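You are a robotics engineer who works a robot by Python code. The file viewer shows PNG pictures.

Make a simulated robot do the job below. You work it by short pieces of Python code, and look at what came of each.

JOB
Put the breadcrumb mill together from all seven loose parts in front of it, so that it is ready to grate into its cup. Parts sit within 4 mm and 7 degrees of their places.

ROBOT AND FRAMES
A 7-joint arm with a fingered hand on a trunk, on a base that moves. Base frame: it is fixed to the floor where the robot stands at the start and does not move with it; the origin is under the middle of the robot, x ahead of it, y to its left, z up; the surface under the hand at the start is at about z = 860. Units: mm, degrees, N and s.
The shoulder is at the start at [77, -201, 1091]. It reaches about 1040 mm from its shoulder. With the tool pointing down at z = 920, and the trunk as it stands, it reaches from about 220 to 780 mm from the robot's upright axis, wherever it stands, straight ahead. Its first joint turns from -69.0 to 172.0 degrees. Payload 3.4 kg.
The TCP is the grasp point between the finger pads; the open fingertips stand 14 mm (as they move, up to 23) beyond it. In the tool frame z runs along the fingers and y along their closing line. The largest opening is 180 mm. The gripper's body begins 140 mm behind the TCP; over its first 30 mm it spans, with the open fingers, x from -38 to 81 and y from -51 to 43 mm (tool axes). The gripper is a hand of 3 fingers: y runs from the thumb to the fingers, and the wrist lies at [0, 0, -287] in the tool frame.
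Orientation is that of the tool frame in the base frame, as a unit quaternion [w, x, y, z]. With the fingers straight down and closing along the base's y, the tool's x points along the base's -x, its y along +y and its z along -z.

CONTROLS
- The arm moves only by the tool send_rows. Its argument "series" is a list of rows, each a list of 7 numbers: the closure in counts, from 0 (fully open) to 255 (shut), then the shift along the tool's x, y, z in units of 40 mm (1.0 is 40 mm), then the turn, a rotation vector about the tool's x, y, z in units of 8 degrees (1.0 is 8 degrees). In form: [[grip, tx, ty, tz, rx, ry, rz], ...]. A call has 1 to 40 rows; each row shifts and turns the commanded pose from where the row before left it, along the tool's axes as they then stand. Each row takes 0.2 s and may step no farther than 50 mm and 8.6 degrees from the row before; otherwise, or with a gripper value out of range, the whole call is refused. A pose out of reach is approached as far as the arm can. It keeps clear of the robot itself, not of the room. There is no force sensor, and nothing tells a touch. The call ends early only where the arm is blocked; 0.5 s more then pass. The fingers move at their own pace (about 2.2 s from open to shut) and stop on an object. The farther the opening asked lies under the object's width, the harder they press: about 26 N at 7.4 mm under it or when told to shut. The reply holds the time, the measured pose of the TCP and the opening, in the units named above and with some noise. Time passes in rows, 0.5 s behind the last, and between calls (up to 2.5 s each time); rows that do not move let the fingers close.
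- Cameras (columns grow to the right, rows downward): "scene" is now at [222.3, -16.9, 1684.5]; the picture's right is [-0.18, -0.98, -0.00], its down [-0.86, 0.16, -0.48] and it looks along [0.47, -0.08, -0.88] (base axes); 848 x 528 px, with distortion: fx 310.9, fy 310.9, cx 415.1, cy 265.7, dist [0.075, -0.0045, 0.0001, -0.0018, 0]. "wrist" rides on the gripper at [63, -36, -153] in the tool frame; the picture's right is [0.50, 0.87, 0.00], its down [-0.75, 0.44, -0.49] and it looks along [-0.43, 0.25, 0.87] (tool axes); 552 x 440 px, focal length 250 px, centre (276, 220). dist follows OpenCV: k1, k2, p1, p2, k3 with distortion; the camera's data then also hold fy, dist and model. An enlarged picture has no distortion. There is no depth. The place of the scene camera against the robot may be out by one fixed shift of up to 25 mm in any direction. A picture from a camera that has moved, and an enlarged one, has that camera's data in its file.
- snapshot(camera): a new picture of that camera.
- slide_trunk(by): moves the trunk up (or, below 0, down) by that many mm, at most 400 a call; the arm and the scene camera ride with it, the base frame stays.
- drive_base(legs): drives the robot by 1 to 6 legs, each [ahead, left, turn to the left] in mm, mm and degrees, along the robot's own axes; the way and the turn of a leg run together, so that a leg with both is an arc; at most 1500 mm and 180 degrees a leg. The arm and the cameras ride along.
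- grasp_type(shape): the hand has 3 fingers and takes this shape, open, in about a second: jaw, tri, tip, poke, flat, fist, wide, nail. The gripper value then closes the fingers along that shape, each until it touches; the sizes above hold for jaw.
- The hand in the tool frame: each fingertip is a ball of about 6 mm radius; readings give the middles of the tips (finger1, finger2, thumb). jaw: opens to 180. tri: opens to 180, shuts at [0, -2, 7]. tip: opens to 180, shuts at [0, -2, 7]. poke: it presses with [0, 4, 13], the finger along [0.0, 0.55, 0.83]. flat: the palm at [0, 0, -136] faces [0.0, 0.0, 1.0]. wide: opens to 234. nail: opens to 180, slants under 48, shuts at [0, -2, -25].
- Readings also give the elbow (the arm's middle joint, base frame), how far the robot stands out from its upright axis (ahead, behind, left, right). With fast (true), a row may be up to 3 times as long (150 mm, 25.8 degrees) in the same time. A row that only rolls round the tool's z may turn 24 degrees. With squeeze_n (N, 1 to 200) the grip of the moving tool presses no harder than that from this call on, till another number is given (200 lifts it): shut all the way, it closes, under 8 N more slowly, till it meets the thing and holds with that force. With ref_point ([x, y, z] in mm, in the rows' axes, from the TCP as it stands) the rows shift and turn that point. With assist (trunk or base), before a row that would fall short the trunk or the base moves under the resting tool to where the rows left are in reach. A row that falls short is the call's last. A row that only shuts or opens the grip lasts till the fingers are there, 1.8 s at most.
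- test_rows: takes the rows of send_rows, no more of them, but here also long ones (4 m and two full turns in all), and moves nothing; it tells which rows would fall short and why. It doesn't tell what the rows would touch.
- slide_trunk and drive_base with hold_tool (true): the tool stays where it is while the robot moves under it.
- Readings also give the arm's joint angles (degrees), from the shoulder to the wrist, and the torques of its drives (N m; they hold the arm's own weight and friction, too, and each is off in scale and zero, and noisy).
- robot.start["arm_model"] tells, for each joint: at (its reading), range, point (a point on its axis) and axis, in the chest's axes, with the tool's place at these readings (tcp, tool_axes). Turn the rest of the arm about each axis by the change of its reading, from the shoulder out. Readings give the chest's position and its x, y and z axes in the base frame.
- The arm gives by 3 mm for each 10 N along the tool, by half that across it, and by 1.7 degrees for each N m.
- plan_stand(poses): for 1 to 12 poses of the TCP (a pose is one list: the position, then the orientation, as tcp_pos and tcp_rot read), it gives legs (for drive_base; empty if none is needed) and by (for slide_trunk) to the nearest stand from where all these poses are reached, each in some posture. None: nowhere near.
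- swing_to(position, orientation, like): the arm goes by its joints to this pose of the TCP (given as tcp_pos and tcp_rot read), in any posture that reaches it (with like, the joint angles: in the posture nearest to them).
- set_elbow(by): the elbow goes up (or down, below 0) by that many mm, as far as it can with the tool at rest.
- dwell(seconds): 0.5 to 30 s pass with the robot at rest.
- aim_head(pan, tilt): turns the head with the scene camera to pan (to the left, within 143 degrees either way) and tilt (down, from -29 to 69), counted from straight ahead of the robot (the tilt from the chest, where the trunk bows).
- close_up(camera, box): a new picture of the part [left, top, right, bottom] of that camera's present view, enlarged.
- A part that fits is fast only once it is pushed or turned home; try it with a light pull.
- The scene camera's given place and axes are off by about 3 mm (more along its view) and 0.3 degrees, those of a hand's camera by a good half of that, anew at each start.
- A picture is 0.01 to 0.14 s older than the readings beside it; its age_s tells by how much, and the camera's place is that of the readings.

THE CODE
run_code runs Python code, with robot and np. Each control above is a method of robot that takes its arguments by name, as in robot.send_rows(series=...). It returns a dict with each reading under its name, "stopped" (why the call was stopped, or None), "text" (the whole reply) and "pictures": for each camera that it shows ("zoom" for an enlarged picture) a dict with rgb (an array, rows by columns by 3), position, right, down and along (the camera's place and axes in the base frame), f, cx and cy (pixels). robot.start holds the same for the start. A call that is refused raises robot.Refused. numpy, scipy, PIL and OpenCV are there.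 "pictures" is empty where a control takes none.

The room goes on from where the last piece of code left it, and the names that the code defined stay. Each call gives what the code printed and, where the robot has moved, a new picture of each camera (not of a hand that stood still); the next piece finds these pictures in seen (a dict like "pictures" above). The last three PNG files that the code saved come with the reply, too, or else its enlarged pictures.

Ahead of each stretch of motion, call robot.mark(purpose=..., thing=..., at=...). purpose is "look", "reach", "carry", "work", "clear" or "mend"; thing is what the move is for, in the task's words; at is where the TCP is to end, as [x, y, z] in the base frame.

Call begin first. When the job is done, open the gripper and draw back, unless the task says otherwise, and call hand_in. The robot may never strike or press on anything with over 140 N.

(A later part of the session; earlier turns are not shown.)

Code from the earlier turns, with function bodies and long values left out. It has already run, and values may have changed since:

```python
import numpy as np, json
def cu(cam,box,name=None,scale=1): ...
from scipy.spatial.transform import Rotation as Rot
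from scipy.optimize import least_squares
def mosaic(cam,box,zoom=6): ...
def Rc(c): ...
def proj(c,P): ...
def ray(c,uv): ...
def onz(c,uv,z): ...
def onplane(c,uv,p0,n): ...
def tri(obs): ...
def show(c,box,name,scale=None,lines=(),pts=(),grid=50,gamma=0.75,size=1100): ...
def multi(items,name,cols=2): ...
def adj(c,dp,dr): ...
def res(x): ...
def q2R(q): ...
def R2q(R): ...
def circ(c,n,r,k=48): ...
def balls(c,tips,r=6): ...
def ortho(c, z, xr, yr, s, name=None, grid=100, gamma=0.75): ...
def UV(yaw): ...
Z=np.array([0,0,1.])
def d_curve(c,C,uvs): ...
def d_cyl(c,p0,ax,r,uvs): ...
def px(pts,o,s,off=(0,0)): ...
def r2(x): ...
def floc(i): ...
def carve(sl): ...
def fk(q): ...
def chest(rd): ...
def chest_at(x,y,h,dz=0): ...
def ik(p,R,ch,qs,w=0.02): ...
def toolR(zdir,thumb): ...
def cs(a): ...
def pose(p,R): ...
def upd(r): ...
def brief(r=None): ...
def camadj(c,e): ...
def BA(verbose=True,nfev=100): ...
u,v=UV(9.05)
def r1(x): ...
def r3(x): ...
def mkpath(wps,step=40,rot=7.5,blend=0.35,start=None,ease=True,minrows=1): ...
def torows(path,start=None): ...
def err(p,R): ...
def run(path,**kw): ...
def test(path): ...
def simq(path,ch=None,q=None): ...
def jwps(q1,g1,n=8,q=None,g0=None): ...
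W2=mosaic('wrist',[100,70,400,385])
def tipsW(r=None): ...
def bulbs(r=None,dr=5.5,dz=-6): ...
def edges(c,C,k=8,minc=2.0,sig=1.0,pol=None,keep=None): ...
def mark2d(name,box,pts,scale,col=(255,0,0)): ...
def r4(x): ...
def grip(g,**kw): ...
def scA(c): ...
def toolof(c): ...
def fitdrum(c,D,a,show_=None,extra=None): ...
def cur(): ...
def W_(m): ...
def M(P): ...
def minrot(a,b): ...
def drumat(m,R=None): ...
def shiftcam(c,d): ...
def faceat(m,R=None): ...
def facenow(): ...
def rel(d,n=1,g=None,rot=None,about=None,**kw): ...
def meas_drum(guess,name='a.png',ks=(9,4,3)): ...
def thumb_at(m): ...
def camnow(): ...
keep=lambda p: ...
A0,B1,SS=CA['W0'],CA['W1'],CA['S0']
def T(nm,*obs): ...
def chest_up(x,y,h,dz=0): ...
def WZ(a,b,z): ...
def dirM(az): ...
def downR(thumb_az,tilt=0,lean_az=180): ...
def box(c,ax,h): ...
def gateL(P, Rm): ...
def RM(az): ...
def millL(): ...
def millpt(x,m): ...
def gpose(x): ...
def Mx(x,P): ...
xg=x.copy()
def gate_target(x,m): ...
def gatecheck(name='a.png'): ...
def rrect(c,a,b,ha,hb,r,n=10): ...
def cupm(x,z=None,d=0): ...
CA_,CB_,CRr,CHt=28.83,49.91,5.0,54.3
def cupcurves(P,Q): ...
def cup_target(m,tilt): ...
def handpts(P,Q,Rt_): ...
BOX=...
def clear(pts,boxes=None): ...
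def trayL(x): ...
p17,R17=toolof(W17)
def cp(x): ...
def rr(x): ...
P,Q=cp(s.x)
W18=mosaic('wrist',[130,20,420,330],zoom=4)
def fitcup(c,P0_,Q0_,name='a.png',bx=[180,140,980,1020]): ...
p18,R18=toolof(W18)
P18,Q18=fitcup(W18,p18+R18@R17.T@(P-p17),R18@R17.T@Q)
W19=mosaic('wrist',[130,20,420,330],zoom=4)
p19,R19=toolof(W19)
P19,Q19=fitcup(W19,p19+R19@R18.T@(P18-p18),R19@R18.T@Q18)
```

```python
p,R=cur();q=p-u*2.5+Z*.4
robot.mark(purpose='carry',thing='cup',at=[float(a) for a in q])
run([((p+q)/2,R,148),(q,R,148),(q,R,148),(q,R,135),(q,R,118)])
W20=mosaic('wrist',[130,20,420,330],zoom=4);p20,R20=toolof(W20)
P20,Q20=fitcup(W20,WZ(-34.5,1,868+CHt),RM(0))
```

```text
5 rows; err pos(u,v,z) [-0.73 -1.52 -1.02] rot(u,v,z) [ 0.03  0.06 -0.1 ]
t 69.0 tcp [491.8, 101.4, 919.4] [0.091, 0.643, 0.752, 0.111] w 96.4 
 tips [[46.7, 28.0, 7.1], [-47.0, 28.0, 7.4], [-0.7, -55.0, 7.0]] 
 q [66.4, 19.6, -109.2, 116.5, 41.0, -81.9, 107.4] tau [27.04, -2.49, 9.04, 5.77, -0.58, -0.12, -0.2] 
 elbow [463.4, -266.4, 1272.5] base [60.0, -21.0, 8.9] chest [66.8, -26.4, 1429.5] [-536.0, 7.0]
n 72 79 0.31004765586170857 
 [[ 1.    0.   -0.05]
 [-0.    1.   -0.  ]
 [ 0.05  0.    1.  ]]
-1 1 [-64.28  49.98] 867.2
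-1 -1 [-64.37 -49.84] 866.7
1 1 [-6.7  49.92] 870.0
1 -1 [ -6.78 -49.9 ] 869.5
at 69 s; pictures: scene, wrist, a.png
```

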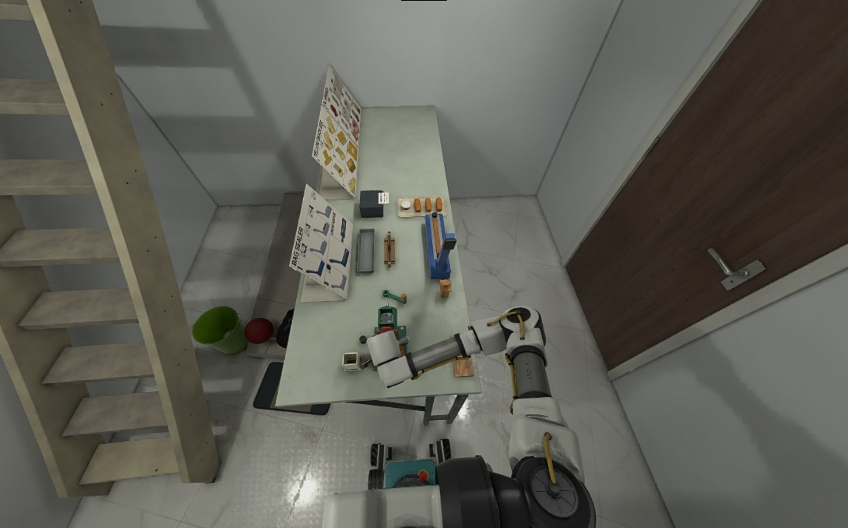

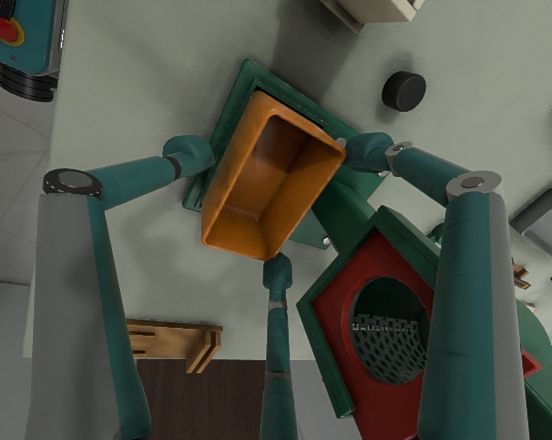

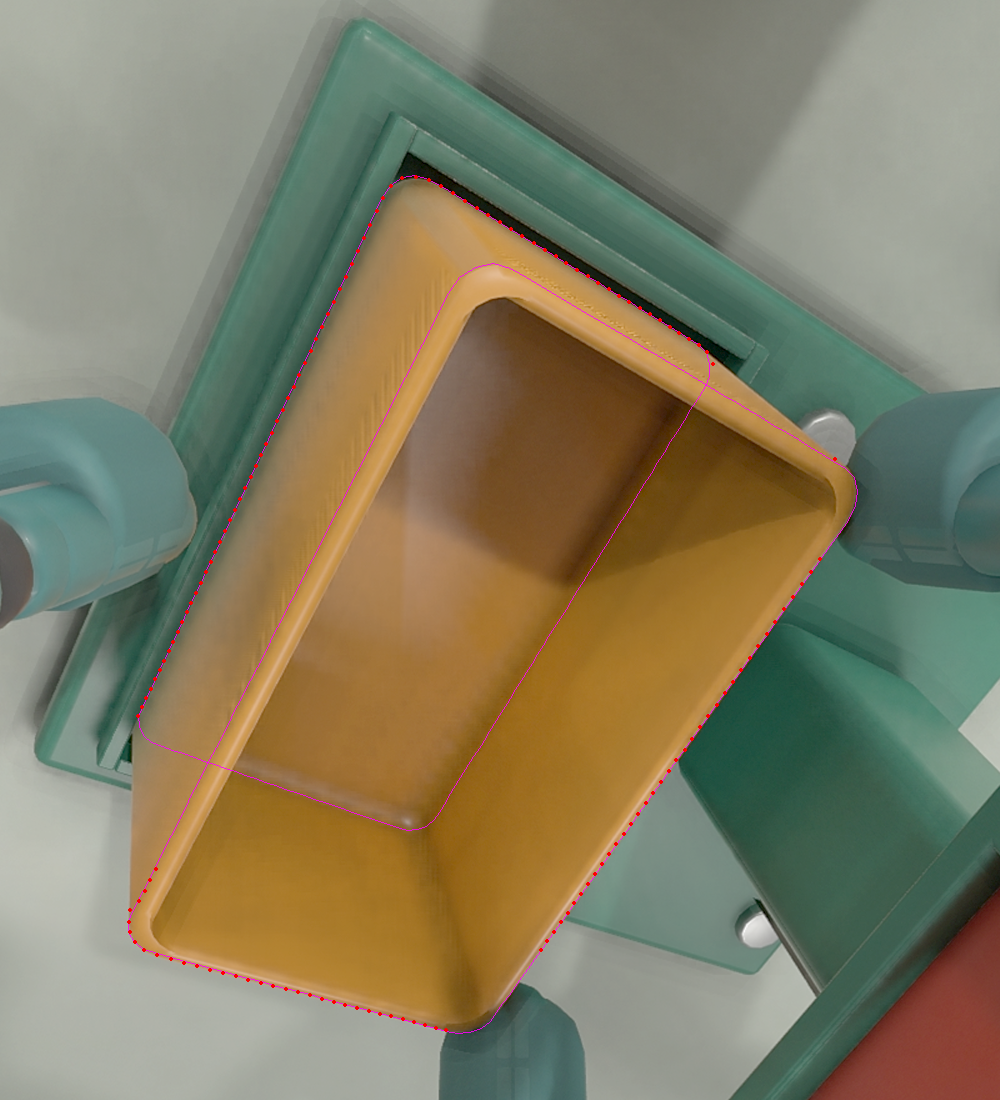

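```python
BOX['cup']=((-65,-7),(-50,50),(868,923))
Hc=WZ(-50.55,136.6,0);Rh=downR(270.4);Ph=WZ(-50.55,136.6,924)
p,R=cur()
pth=mkpath([(p+Z*32,R,120),(p+Z*55-u*60+v*25,downR(195,14,180),130),(Ph+Z*70-u*15,downR(262,2,180),150),(Ph+Z*35,Rh,153),(Ph,Rh,153)],step=26,rot=8,blend=[.35,.5,.5,.4])
B2={k:b for k,b in BOX.items() if k!='cup'}
print(len(pth),[clear(handpts(P,Q,6+90*(1-g/255)),B2)[0] for P,Q,g in pth]);print([clear(handpts(P,Q,6+90*(1-g/255)),{'cup':BOX['cup']})[0] for P,Q,g in pth]);print([clear(handpts(P,Q,6+90*(1-g/255)),{'h':((-72,-29),(111.5,162),(860,929.2))})[0] for P,Q,g in pth])
print(robot.test_rows(series=torows(pth))['text'])
def hopL(P,Q,full=True):
    # P: middle of the top; Q columns: short way, long way, up
    L=box(P,Q.T,[17.5,21.1,0])[:1]+box(P-Q[:,2]*23,Q.T,[21.3,25,23])+box(P-Q[:,2]*48,Q.T,[25.3,29,2])+box(P-Q[:,2]*60,Q.T,[20.3,23.8,10])
    return L
H0=WZ(-50.55,136.6,929.2)
multi([(W2,[170,1490,540,1830],{'lines':hopL(H0,RM(.4)),'grid':0}),(W2,[170,1490,540,1830],{'grid':20}),(B1,[980,380,1200,630],{'lines':hopL(H0,RM(.4)),'grid':0}),(SS,[110,780,343,1013],{'lines':hopL(H0,RM(.4)),'grid':0})],'a.png')
```

```text
17 [10.4, -2.2, 4.3, 11.7, 10.4, 6.4, 1.5, 3.4, 23.3, 44.6, 62.5, 65.6, 58.4, 46.3, 36.8, 36.8, 36.8]
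[5.1, 21.5, 34.3, 42.6, 47.0, 50.1, 52.4, 54.6, 59.0, 56.8, 55.9, 56.5, 57.5, 49.3, 33.9, 26.3, 21.9]
[55.8, 55.2, 49.5, 43.9, 39.6, 38.7, 41.0, 44.2, 47.1, 49.5, 50.3, 49.2, 45.7, 32.3, 13.6, 6.6, 6.5]
every row is in reach
fingertips at the last pose, as now bent (base frame): [[400.0, 255.0, 918.0], [493.0, 271.0, 918.0], [460.0, 181.0, 918.0]]
at 69 s; pictures: scene, wrist, a.png
```

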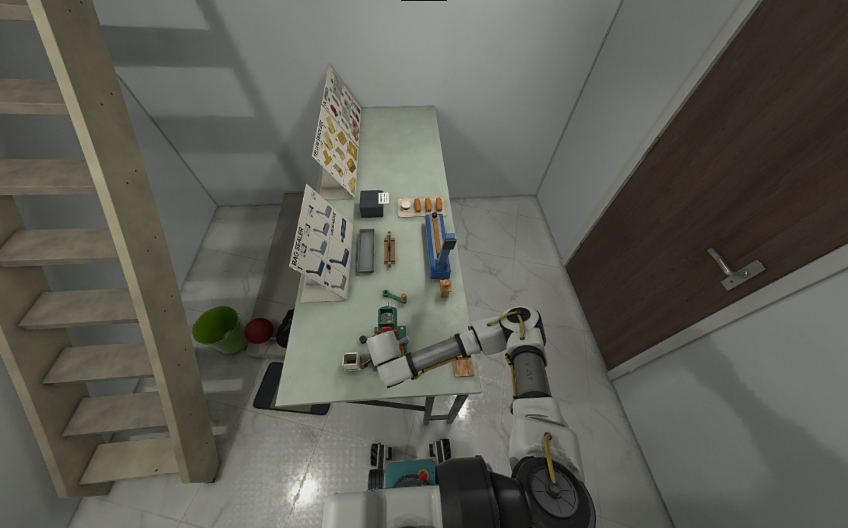

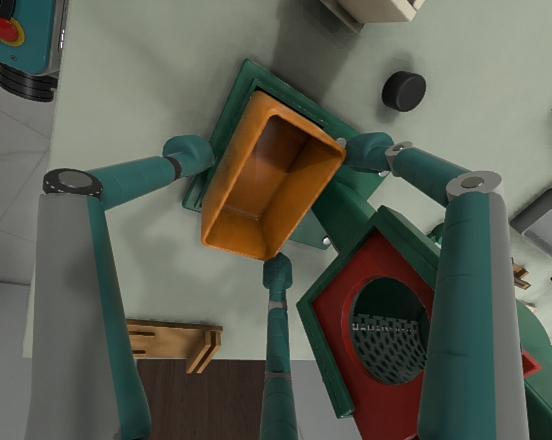

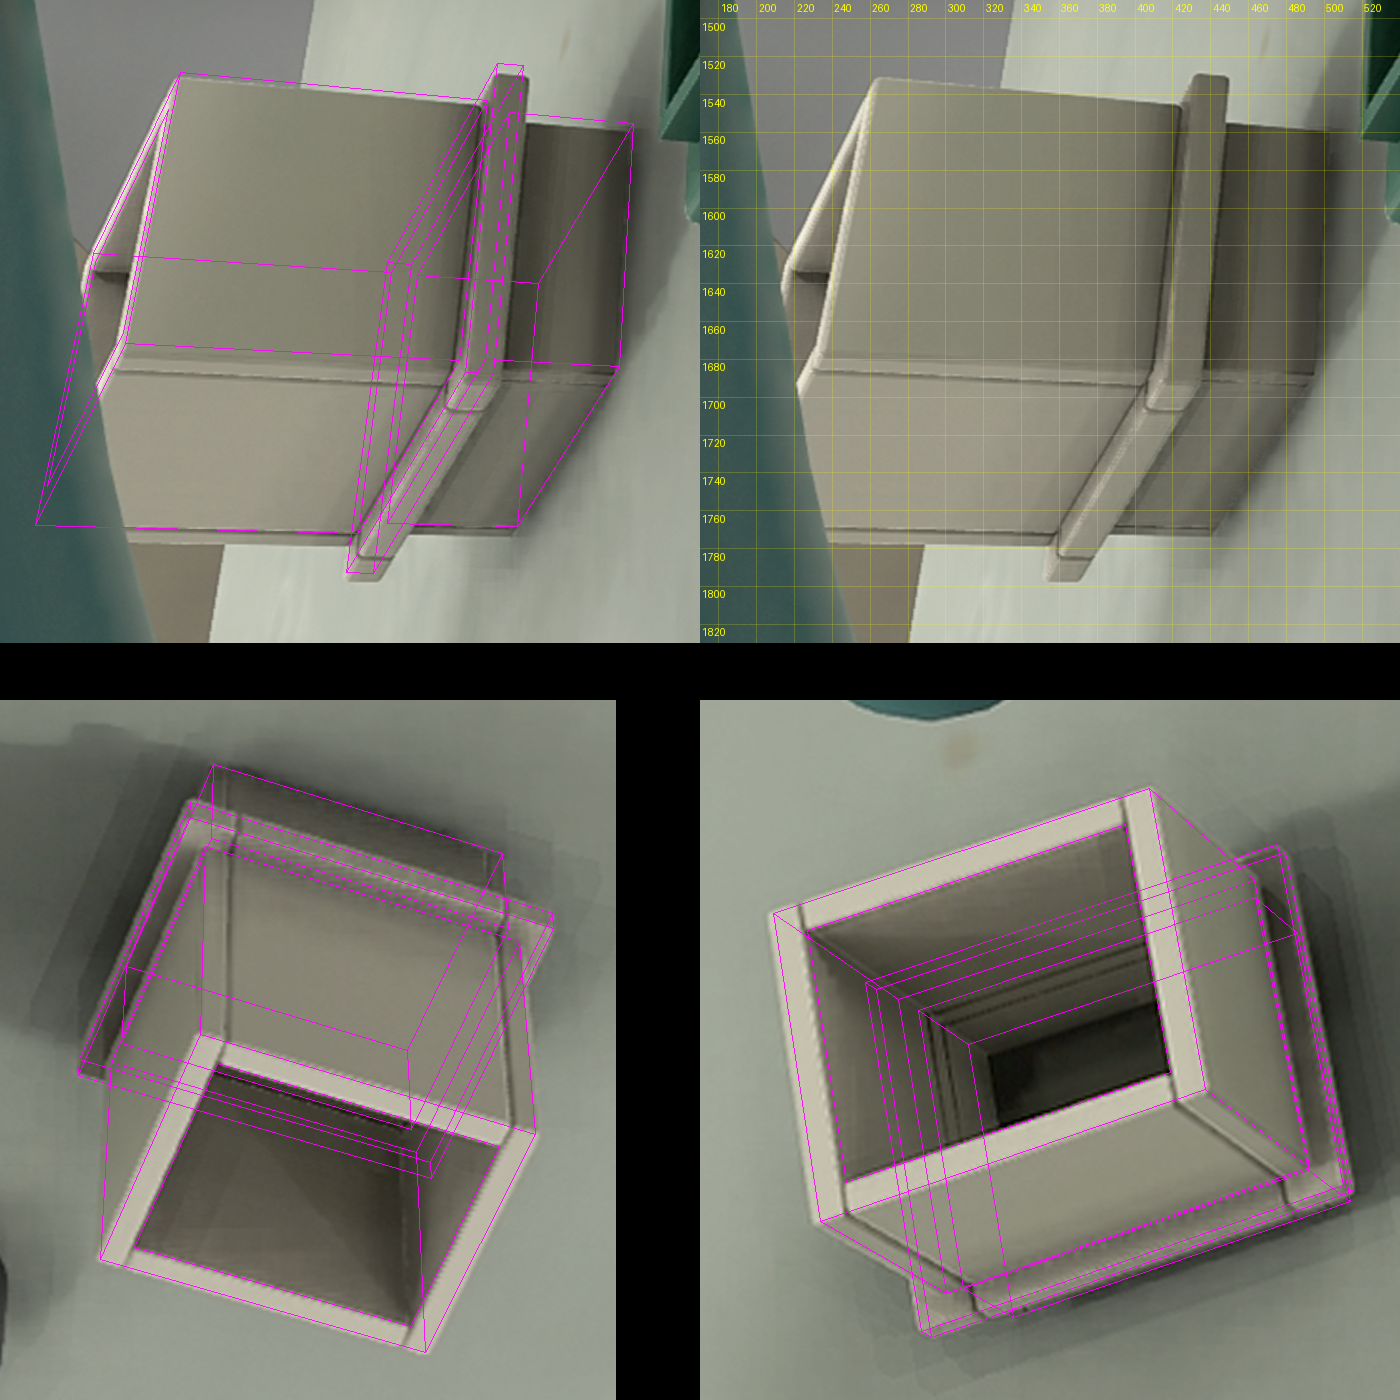

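```python
pth=mkpath([(p+Z*26,R,120),(p+Z*42-u*62,R,125),(Ph+Z*68-u*30-v*25,downR(250,5,180),150),(Ph+Z*35,Rh,153),(Ph,Rh,153)],step=26,rot=8,blend=[.4,.3,.5,.4])
for bb in(B2,{'cup':BOX['cup']},{'h':((-72,-29),(111.5,162),(860,929.2))}):
    cl=[clear(handpts(P,Q,6+90*(1-g/255)),bb)[0] for P,Q,g in pth];print(cl)
    assert min(cl)>3
t=robot.test_rows(series=torows(pth))['text'];print(t);assert 'every row' in t
robot.mark(purpose='reach',thing='hopper',at=[float(a) for a in Ph])
run(pth)
W21=mosaic('wrist',[170,80,390,290],zoom=5)
S21=mosaic('scene',[330,290,440,378]);S21['head']=8.9;S21a=shiftcam(scA(S21),xg[4:6])
show(W21,[0,0,1100,1050],'a.png',lines=hopL(H0,RM(.4))[:3]+balls(W21,tipsW()),size=900,grid=0)
show(S21a,[150,100,550,520],'b.png',lines=[cupcurves(WZ(-35.8,.2,868+CHt),RM(0))[0]],size=800,grid=0)
```

```text
[10.3, 4.4, 24.0, 33.1, 26.9, 19.3, 12.1, 6.1, 6.8, 25.2, 46.4, 64.4, 65.0, 50.8, 37.0, 36.8, 36.8]
[5.8, 21.3, 27.9, 34.9, 39.7, 43.4, 46.7, 49.7, 52.6, 59.0, 56.8, 53.7, 50.1, 43.2, 34.4, 26.6, 21.9]
[55.9, 56.9, 60.0, 53.1, 44.5, 39.4, 38.3, 40.8, 44.6, 47.8, 49.3, 45.9, 41.2, 30.4, 14.5, 6.7, 6.5]
every row is in reach
fingertips at the last pose, as now bent (base frame): [[400.0, 255.0, 918.0], [493.0, 271.0, 918.0], [460.0, 181.0, 918.0]]
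17 rows; err pos(u,v,z) [-1.18  0.39  1.03] rot(u,v,z) [ 0.18  0.08 -0.04]
t 72.9 tcp [449.2, 235.2, 924.9] [0.0, -0.082, 0.997, 0.002] w 72.5 
 tips [[36.8, 21.1, 6.8], [-37.9, 21.3, 6.4], [-0.4, -43.1, 8.4]] 
 q [77.4, -3.2, -111.2, 93.6, 75.3, -70.8, 11.3] tau [29.15, -3.6, 9.08, 2.41, -0.63, -0.18, -0.11] 
 elbow [469.9, -107.1, 1337.1] base [60.0, -21.0, 8.9] chest [68.7, -23.9, 1431.2] [-536.0, 7.0]
at 73 s; pictures: scene, wrist, a.png, b.png
```

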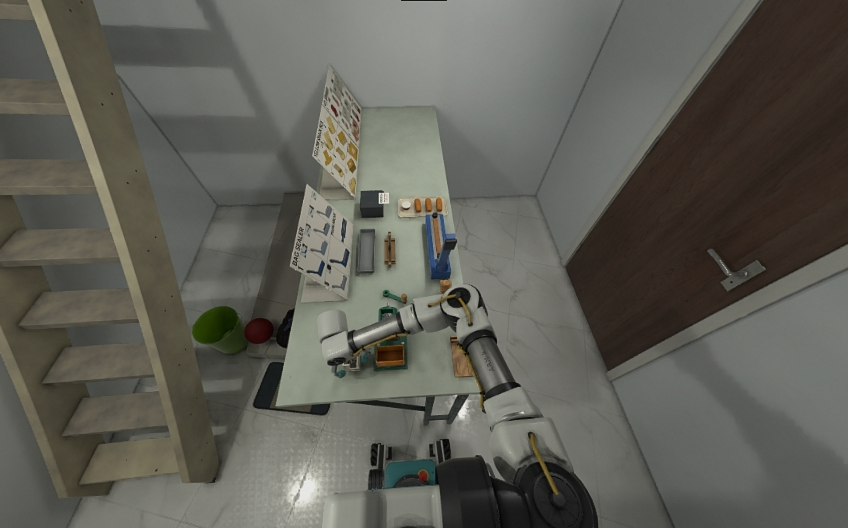

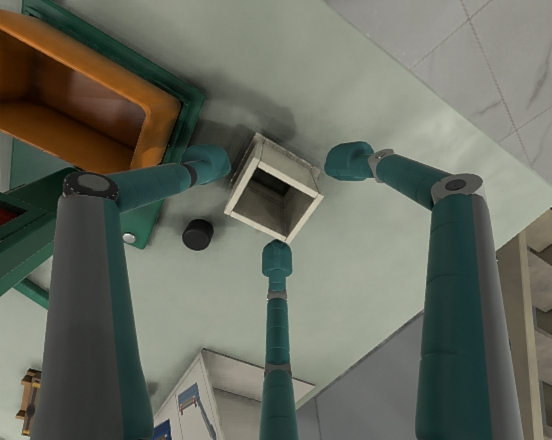

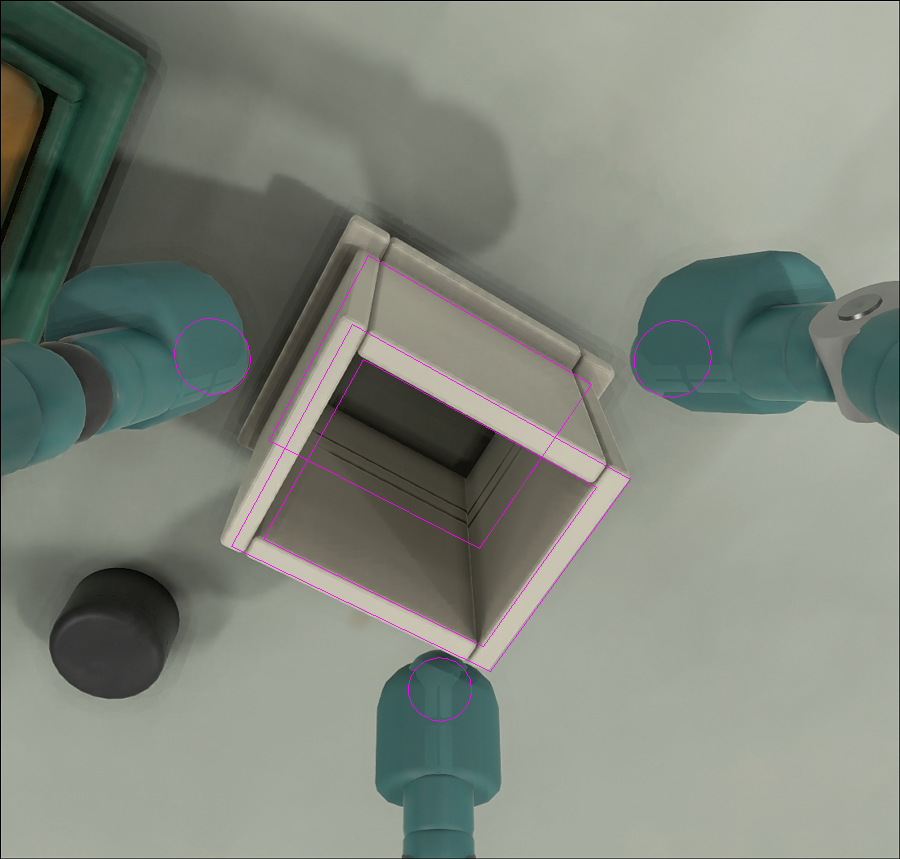

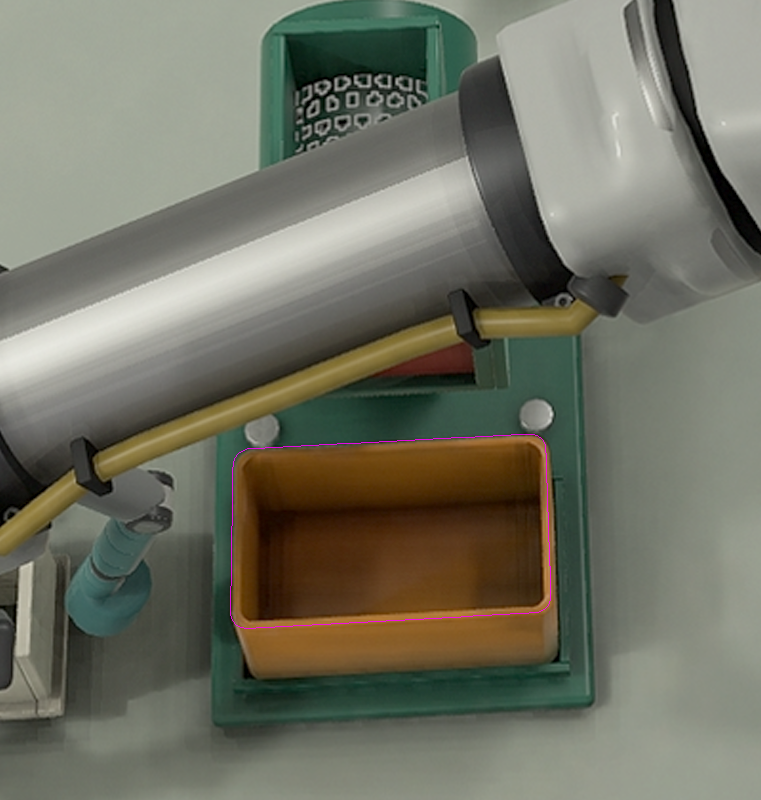

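```python
grip(255)
W22=mosaic('wrist',[190,100,370,270])
show(W22,[0,0,1080,1020],'a.png',lines=hopL(H0,RM(.4))[:3]+balls(W22,tipsW()),size=1080,grid=50)
```

```text
t 74.3 tcp [449.1, 235.1, 924.6] [0.0, -0.082, 0.997, 0.002] w 45.8 
 tips [[25.0, 13.8, 6.9], [-25.8, 14.9, 6.9], [0.2, -26.2, 5.8]] 
 q [77.4, -3.2, -111.2, 93.6, 75.2, -70.8, 11.4] tau [29.82, -3.08, 9.4, 1.17, -0.53, -0.06, -0.17] 
 elbow [475.0, -109.8, 1336.2] base [60.0, -21.0, 8.9] chest [68.6, -24.0, 1431.2] [-536.0, 7.0]
at 74 s; pictures: scene, wrist, a.png
```

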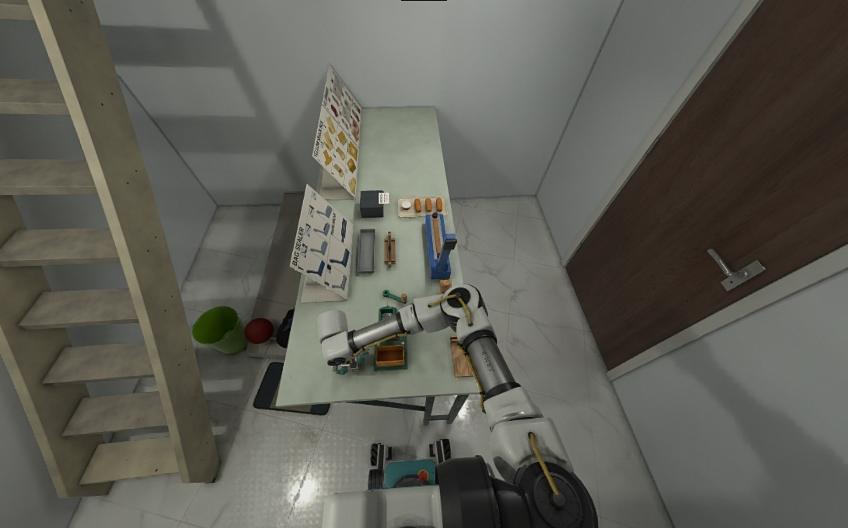

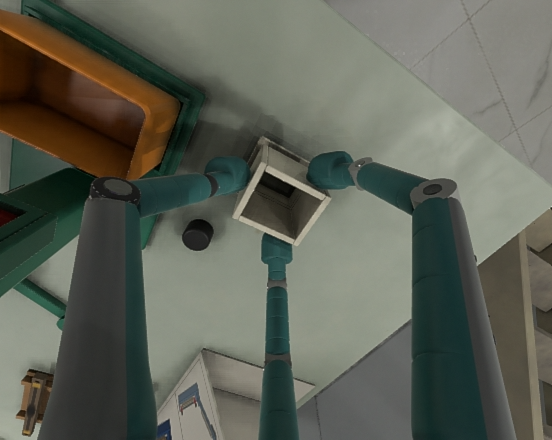

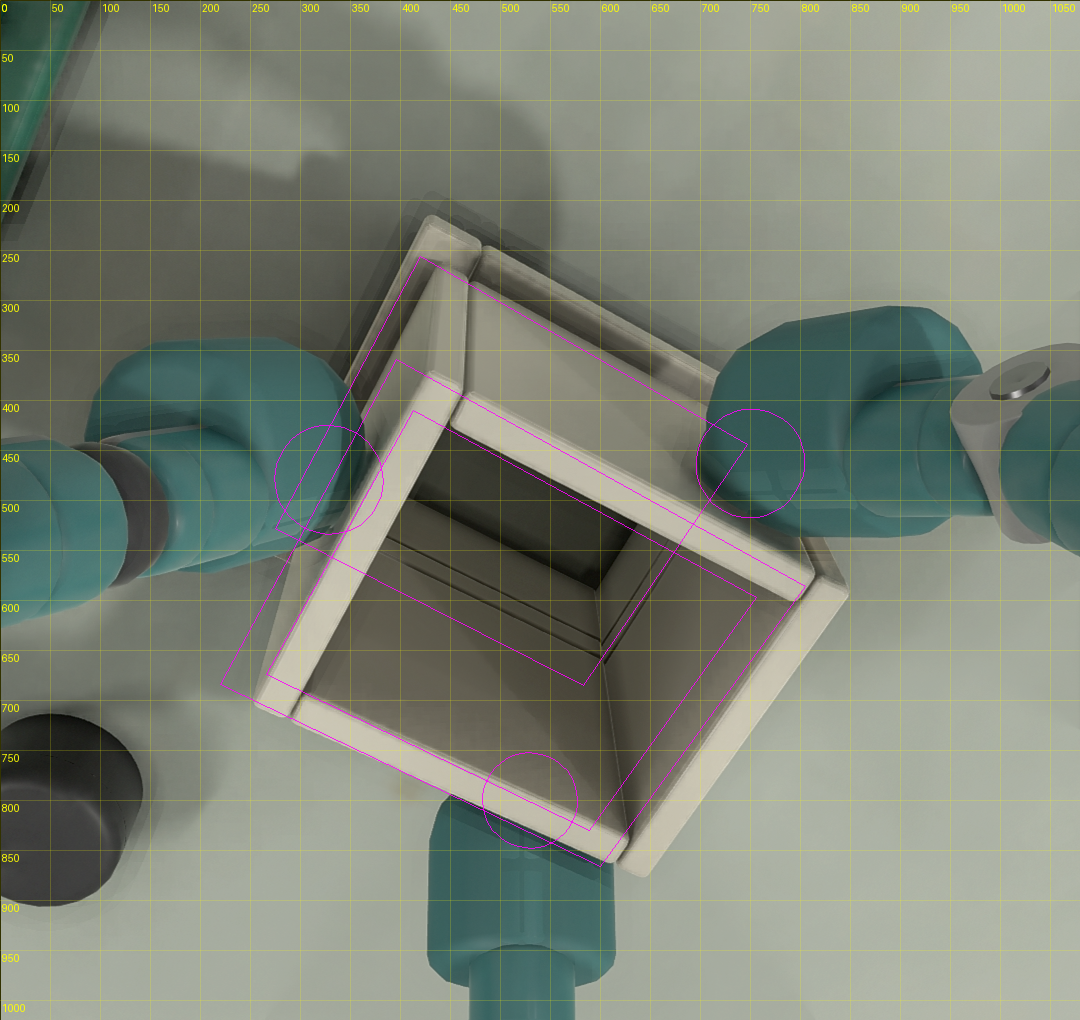

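```python
Ht=np.array([0,3.8,-4.5]);HRt=np.c_[[-1,0,0],[0,1,0],[0,0,-1.]]
p,R=cur();Rp=downR(180);Pp=WZ(40,0,1068.3+70+12)-Rp@Ht
pth=mkpath([(p+Z*60,R,255),(WZ(-30,120,1150),downR(215),255),(Pp+Z*22,Rp,255),(Pp,Rp,255)],step=30,rot=8,blend=[.5,.45,.45])
print([clear(np.r_[handpts(P,Q,29),[np.r_[P+Q@(Ht+np.array([a*25,b*29,z])),1] for a in(-1,0,1) for b in(-1,0,1) for z in(50,70)]])[0] for P,Q,g in pth])
t=robot.test_rows(series=torows(pth))['text'];print(t);assert 'every row' in t
robot.mark(purpose='carry',thing='hopper',at=[float(a) for a in Pp])
run(pth)
W23=mosaic('wrist',[190,70,380,270]);S23=mosaic('scene',[330,270,440,358]);S23['head']=8.9;S23a=shiftcam(scA(S23),xg[4:6]);p,R=toolof(W23)
show(W23,[50,50,1100,1150],'a.png',lines=hopL(p+R@Ht,R@HRt)[:1]+millL(),size=1300,grid=50,gamma=.6)
show(S23a,[200,100,480,440],'b.png',lines=hopL(p+R@Ht,R@HRt)+millL(),size=900,grid=0)
```

```text
[40.9, 43.9, 50.0, 57.0, 58.7, 55.5, 51.4, 50.5, 48.8, 45.0, 28.5, 23.3, 25.3, 19.3, 10.3]
every row is in reach
fingertips at the last pose, as now bent (base frame): [[569.0, 142.0, 1139.0], [578.0, 92.0, 1140.0], [533.0, 111.0, 1140.0]]
15 rows; err pos(u,v,z) [ 0.42  2.49 -0.11] rot(u,v,z) [-0.37 -0.14  0.03]
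t 78.6 tcp [558.6, 116.3, 1145.3] [0.002, 0.649, 0.761, -0.001] w 44.8 
 tips [[24.5, 14.5, 5.4], [-25.4, 14.3, 6.5], [0.3, -22.0, 5.8]] 
 q [93.1, 17.4, -93.8, 105.6, 91.8, -86.9, 88.0] tau [33.26, -1.8, 10.11, -0.58, -0.63, 0.01, -0.07] 
 elbow [498.9, -245.6, 1455.8] base [60.0, -20.9, 8.9] chest [67.8, -25.7, 1436.8] [-536.0, 7.0]
at 79 s; pictures: scene, wrist, a.png, b.png
```

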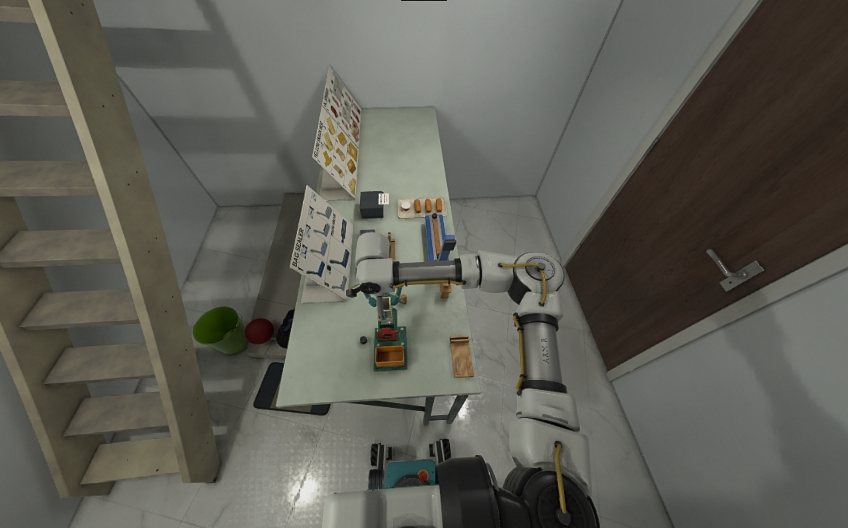

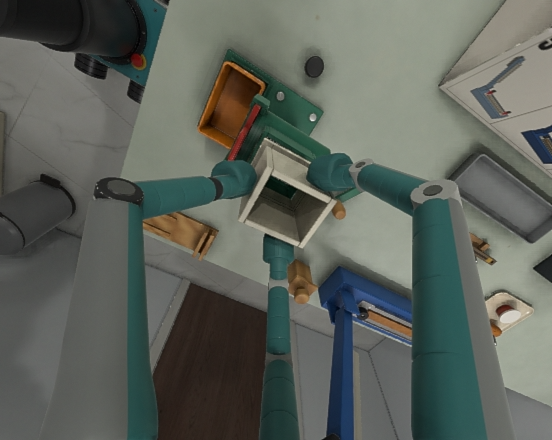

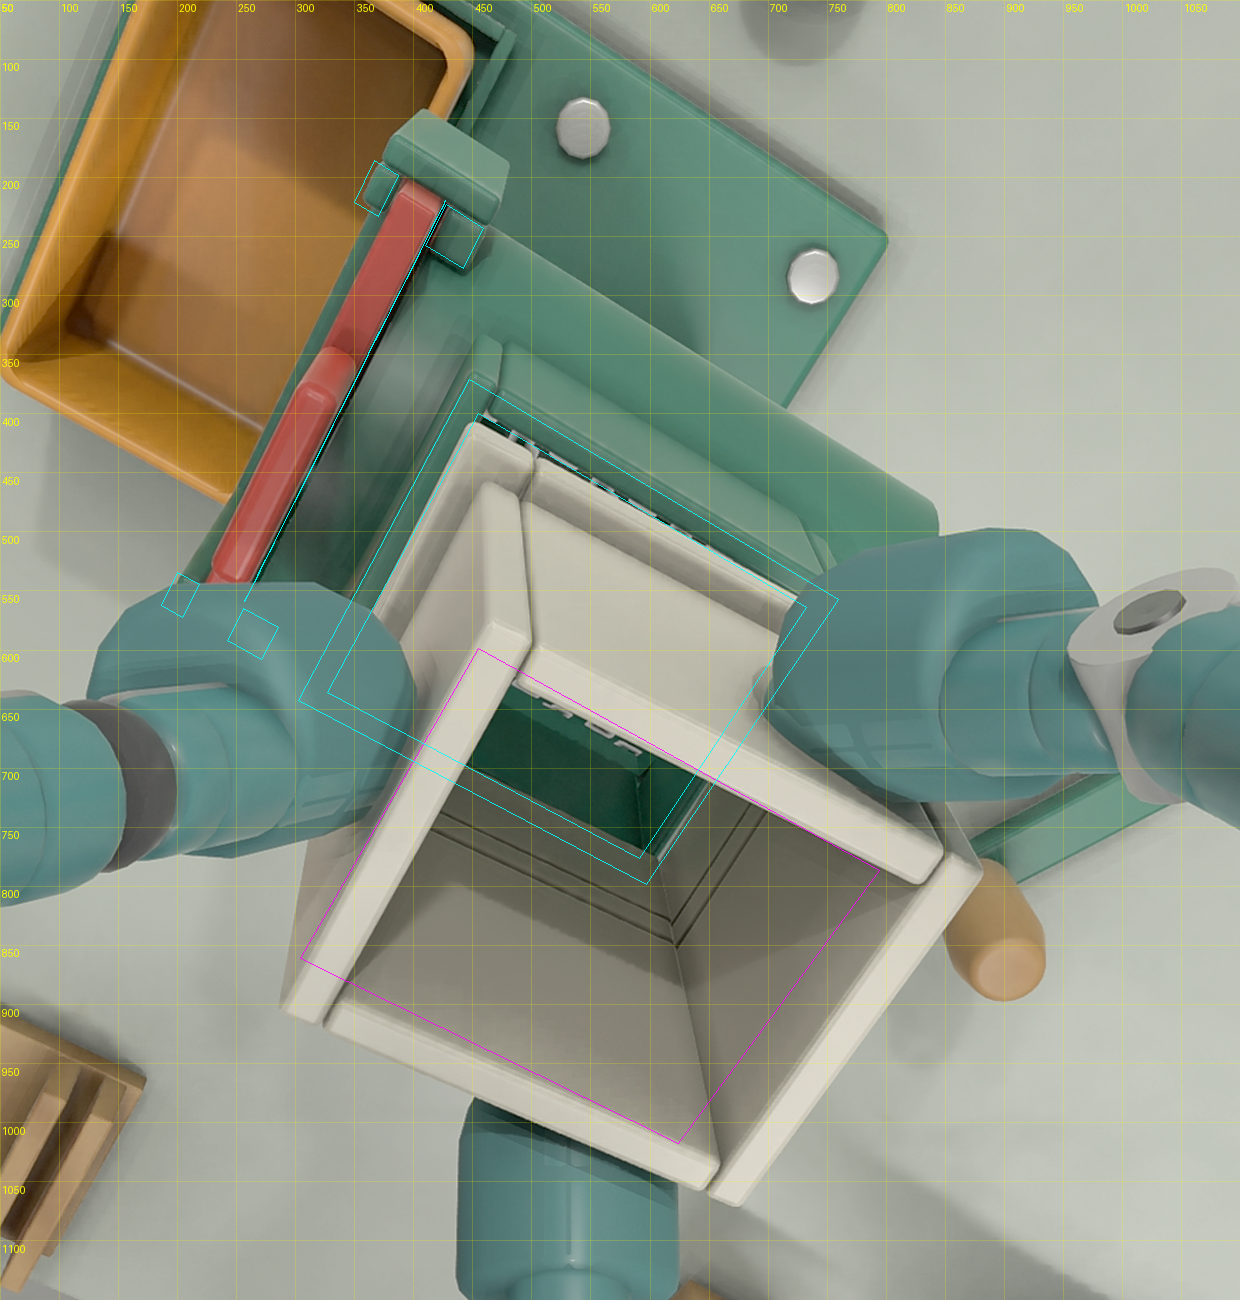

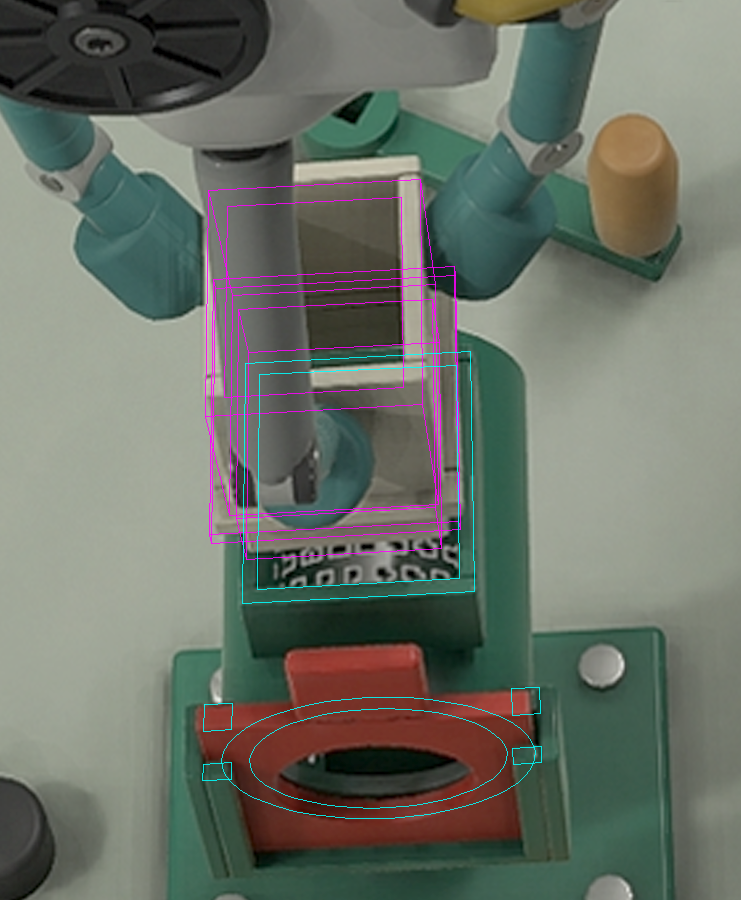

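```python
def seg(a,b,n=14,t0=.15,t1=.85): a=np.array(a,float);b=np.array(b,float);return a+np.outer(np.linspace(t0,t1,n),b-a)
def d_line(c,S_,e):
    q=proj(c,S_[[0,-1]]);t=q[1]-q[0];t/=np.linalg.norm(t);return (e-q[0])@np.array([-t[1],t[0]])
def fitsegs(views,x0,ks=(10,5,3),prior=None,minc=1.5,xs=1.0):
    """views: list of (camfun(x), segfun(x), weight)"""
    x=np.array(x0,float)
    for k in ks:
        E=[[edges(cf(x),S_,k=k if w>0 else max(2,k//2),minc=minc) for S_ in sf(x)] for cf,sf,w in views]
        def rr(x_):
            o=[d_line(cf(x_),S_,e)*abs(w) for (cf,sf,w),Es in zip(views,E) for S_,e in zip(sf(x_),Es) if len(e)]
            return np.concatenate(o+([prior(x_)] if prior else []))
        s=least_squares(rr,x,loss='cauchy',f_scale=1.0 if k<8 else 2,x_scale=xs);x=s.x
    res=[[round(float(np.median(d_line(cf(x),S_,e))),1) if len(e) else None for S_,e in zip(sf(x),Es)] for (cf,sf,w),Es in zip(views,E)]
    return x,E,res
# hopper in tool-like axes: X=+tool x (camera side), Y=+tool y (away from thumb), depth below the top
def hopsegs(P,Q,d):
    ia,ib,oa,ob,fa,fb,sa,sb=d;L=[]
    def e(a,b,**k):L.append(seg(P+Q@np.array(a),P+Q@np.array(b),**k))
    for a_,b_ in((ia,ib),(oa,ob)):
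        e((a_,-b_,0),(a_,b_,0));e((-a_,-b_,0),(-a_,b_,0));e((-a_,b_,0),(a_,b_,0));e((-a_,-b_,0),(a_,-b_,0))
    e((fa,-fb,48),(fa,fb,48),t0=.1,t1=.7);e((fa,-fb,48),(-fa,-fb,48),t0=.08,t1=.4)
    e((-sa,sb,70),(-sa,-sb,70),t0=.1,t1=.6);e((-sa,sb,70),(sa,sb,70),t0=.1,t1=.4)
    return L
p21,R21=toolof(W21)
def m21(x): return hopsegs(H0+np.r_[x[:2],0],toolR(-Z,dirM(270.4+x[2])),x[3:])
x21,E,res=fitsegs([(lambda x:W21,m21,1)],[0,-1,0,17.5,21.1,21.4,25.1,25.4,29.1,16.8,20.5],ks=(8,5,3));print(x21,res)
HD=x21[3:]
p23,R23=toolof(W23)
def hp(x,p=p23,R=R23): return p+R@x[:3],R@Rot.from_rotvec(np.radians(x[3:6])).as_matrix()
kp={(1,-1):(483.2,628.7),(1,1):(826.7,797.9),(-1,1):(658.3,1031.4),(-1,-1):(336,896)}
def rr(x):
    P,Q=hp(x);return np.r_[np.concatenate([proj(W23,P+Q@[k[0]*HD[0],k[1]*HD[1],0])[0]-uv for k,uv in kp.items()]),proj(W23,P+Q@[-HD[6],HD[7],70])[0]-(608.4,777.6)]
xh=least_squares(rr,[0,8,-5,0,0,0]).x;print(xh)
xh,E,res=fitsegs([(lambda x:W23,lambda x:hopsegs(*hp(x),HD),1)],xh,ks=(6,4,3));print(xh,res)
bx=[250,330,950,1100];show(W23,bx,'a.png',scale=1.6,lines=hopsegs(*hp(xh),HD),grid=0,gamma=.6);mark2d('a.png',bx,np.concatenate(E[0]),1.6)
show(W21,[230,220,800,850],'b.png',scale=1.3,lines=m21(x21),grid=0,gamma=.6)
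```

```text
[ 0.14 -1.2  -0.04 17.67 21.65 21.76 25.79 26.19 29.86 17.51 21.33] [[0.1, 0.2, 0.2, 0.2, -0.0, -0.1, -0.2, -0.2, 0.1, 0.0, 0.0, 0.1]]
[-1.09  8.75 -3.39  2.59 -0.21 -1.72]
[-0.12  8.25 -5.84  2.81  0.01 -1.5 ] [[0.0, 0.0, 0.6, -0.2, 0.1, 0.1, -0.2, -0.2, 0.2, -0.3, 0.1, -0.3]]
at 79 s; pictures: a.png, b.png
```

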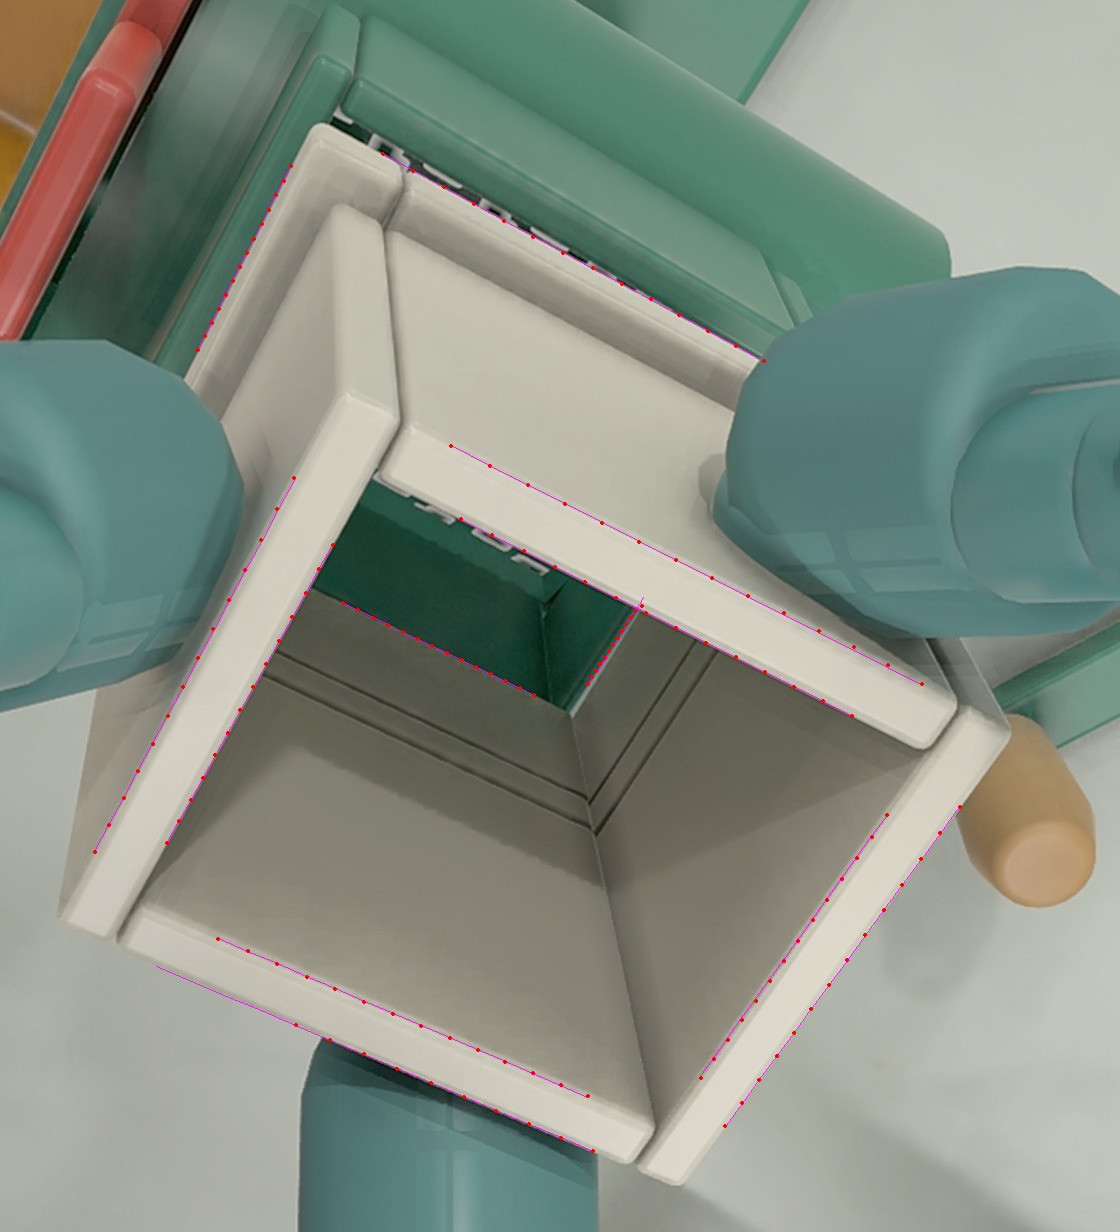

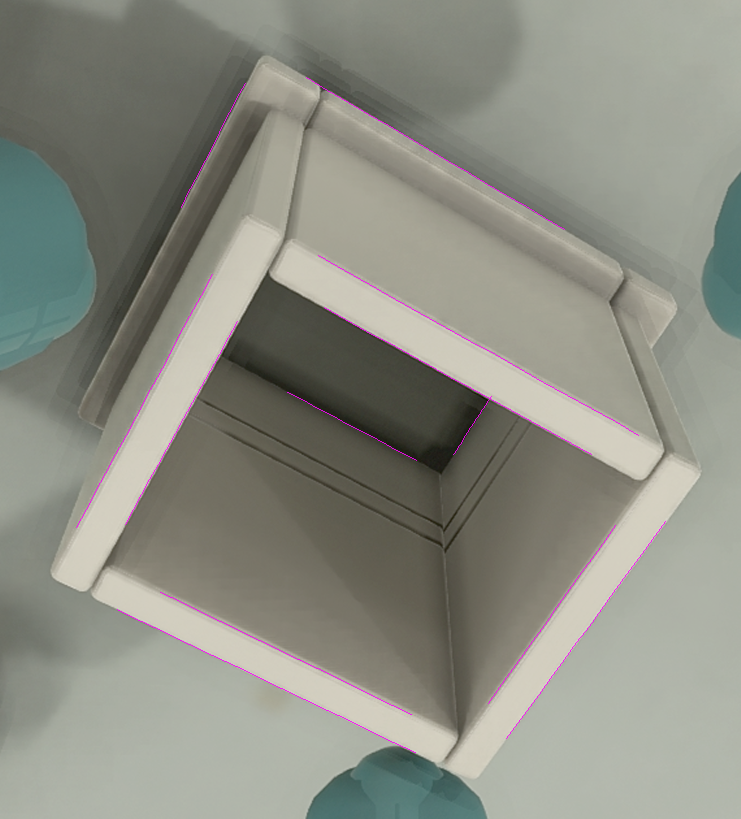

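```python
show(S23a,[265,145,405,365],'a.png',scale=6,grid=10,gamma=.6)
multi([(W23,[400,310,540,450],{'scale':5,'gamma':.55,'grid':10}),(W23,[350,130,500,280],{'scale':4.66,'gamma':.55,'grid':10})],'b.png')
```

```text
at 79 s; pictures: a.png, b.png
```

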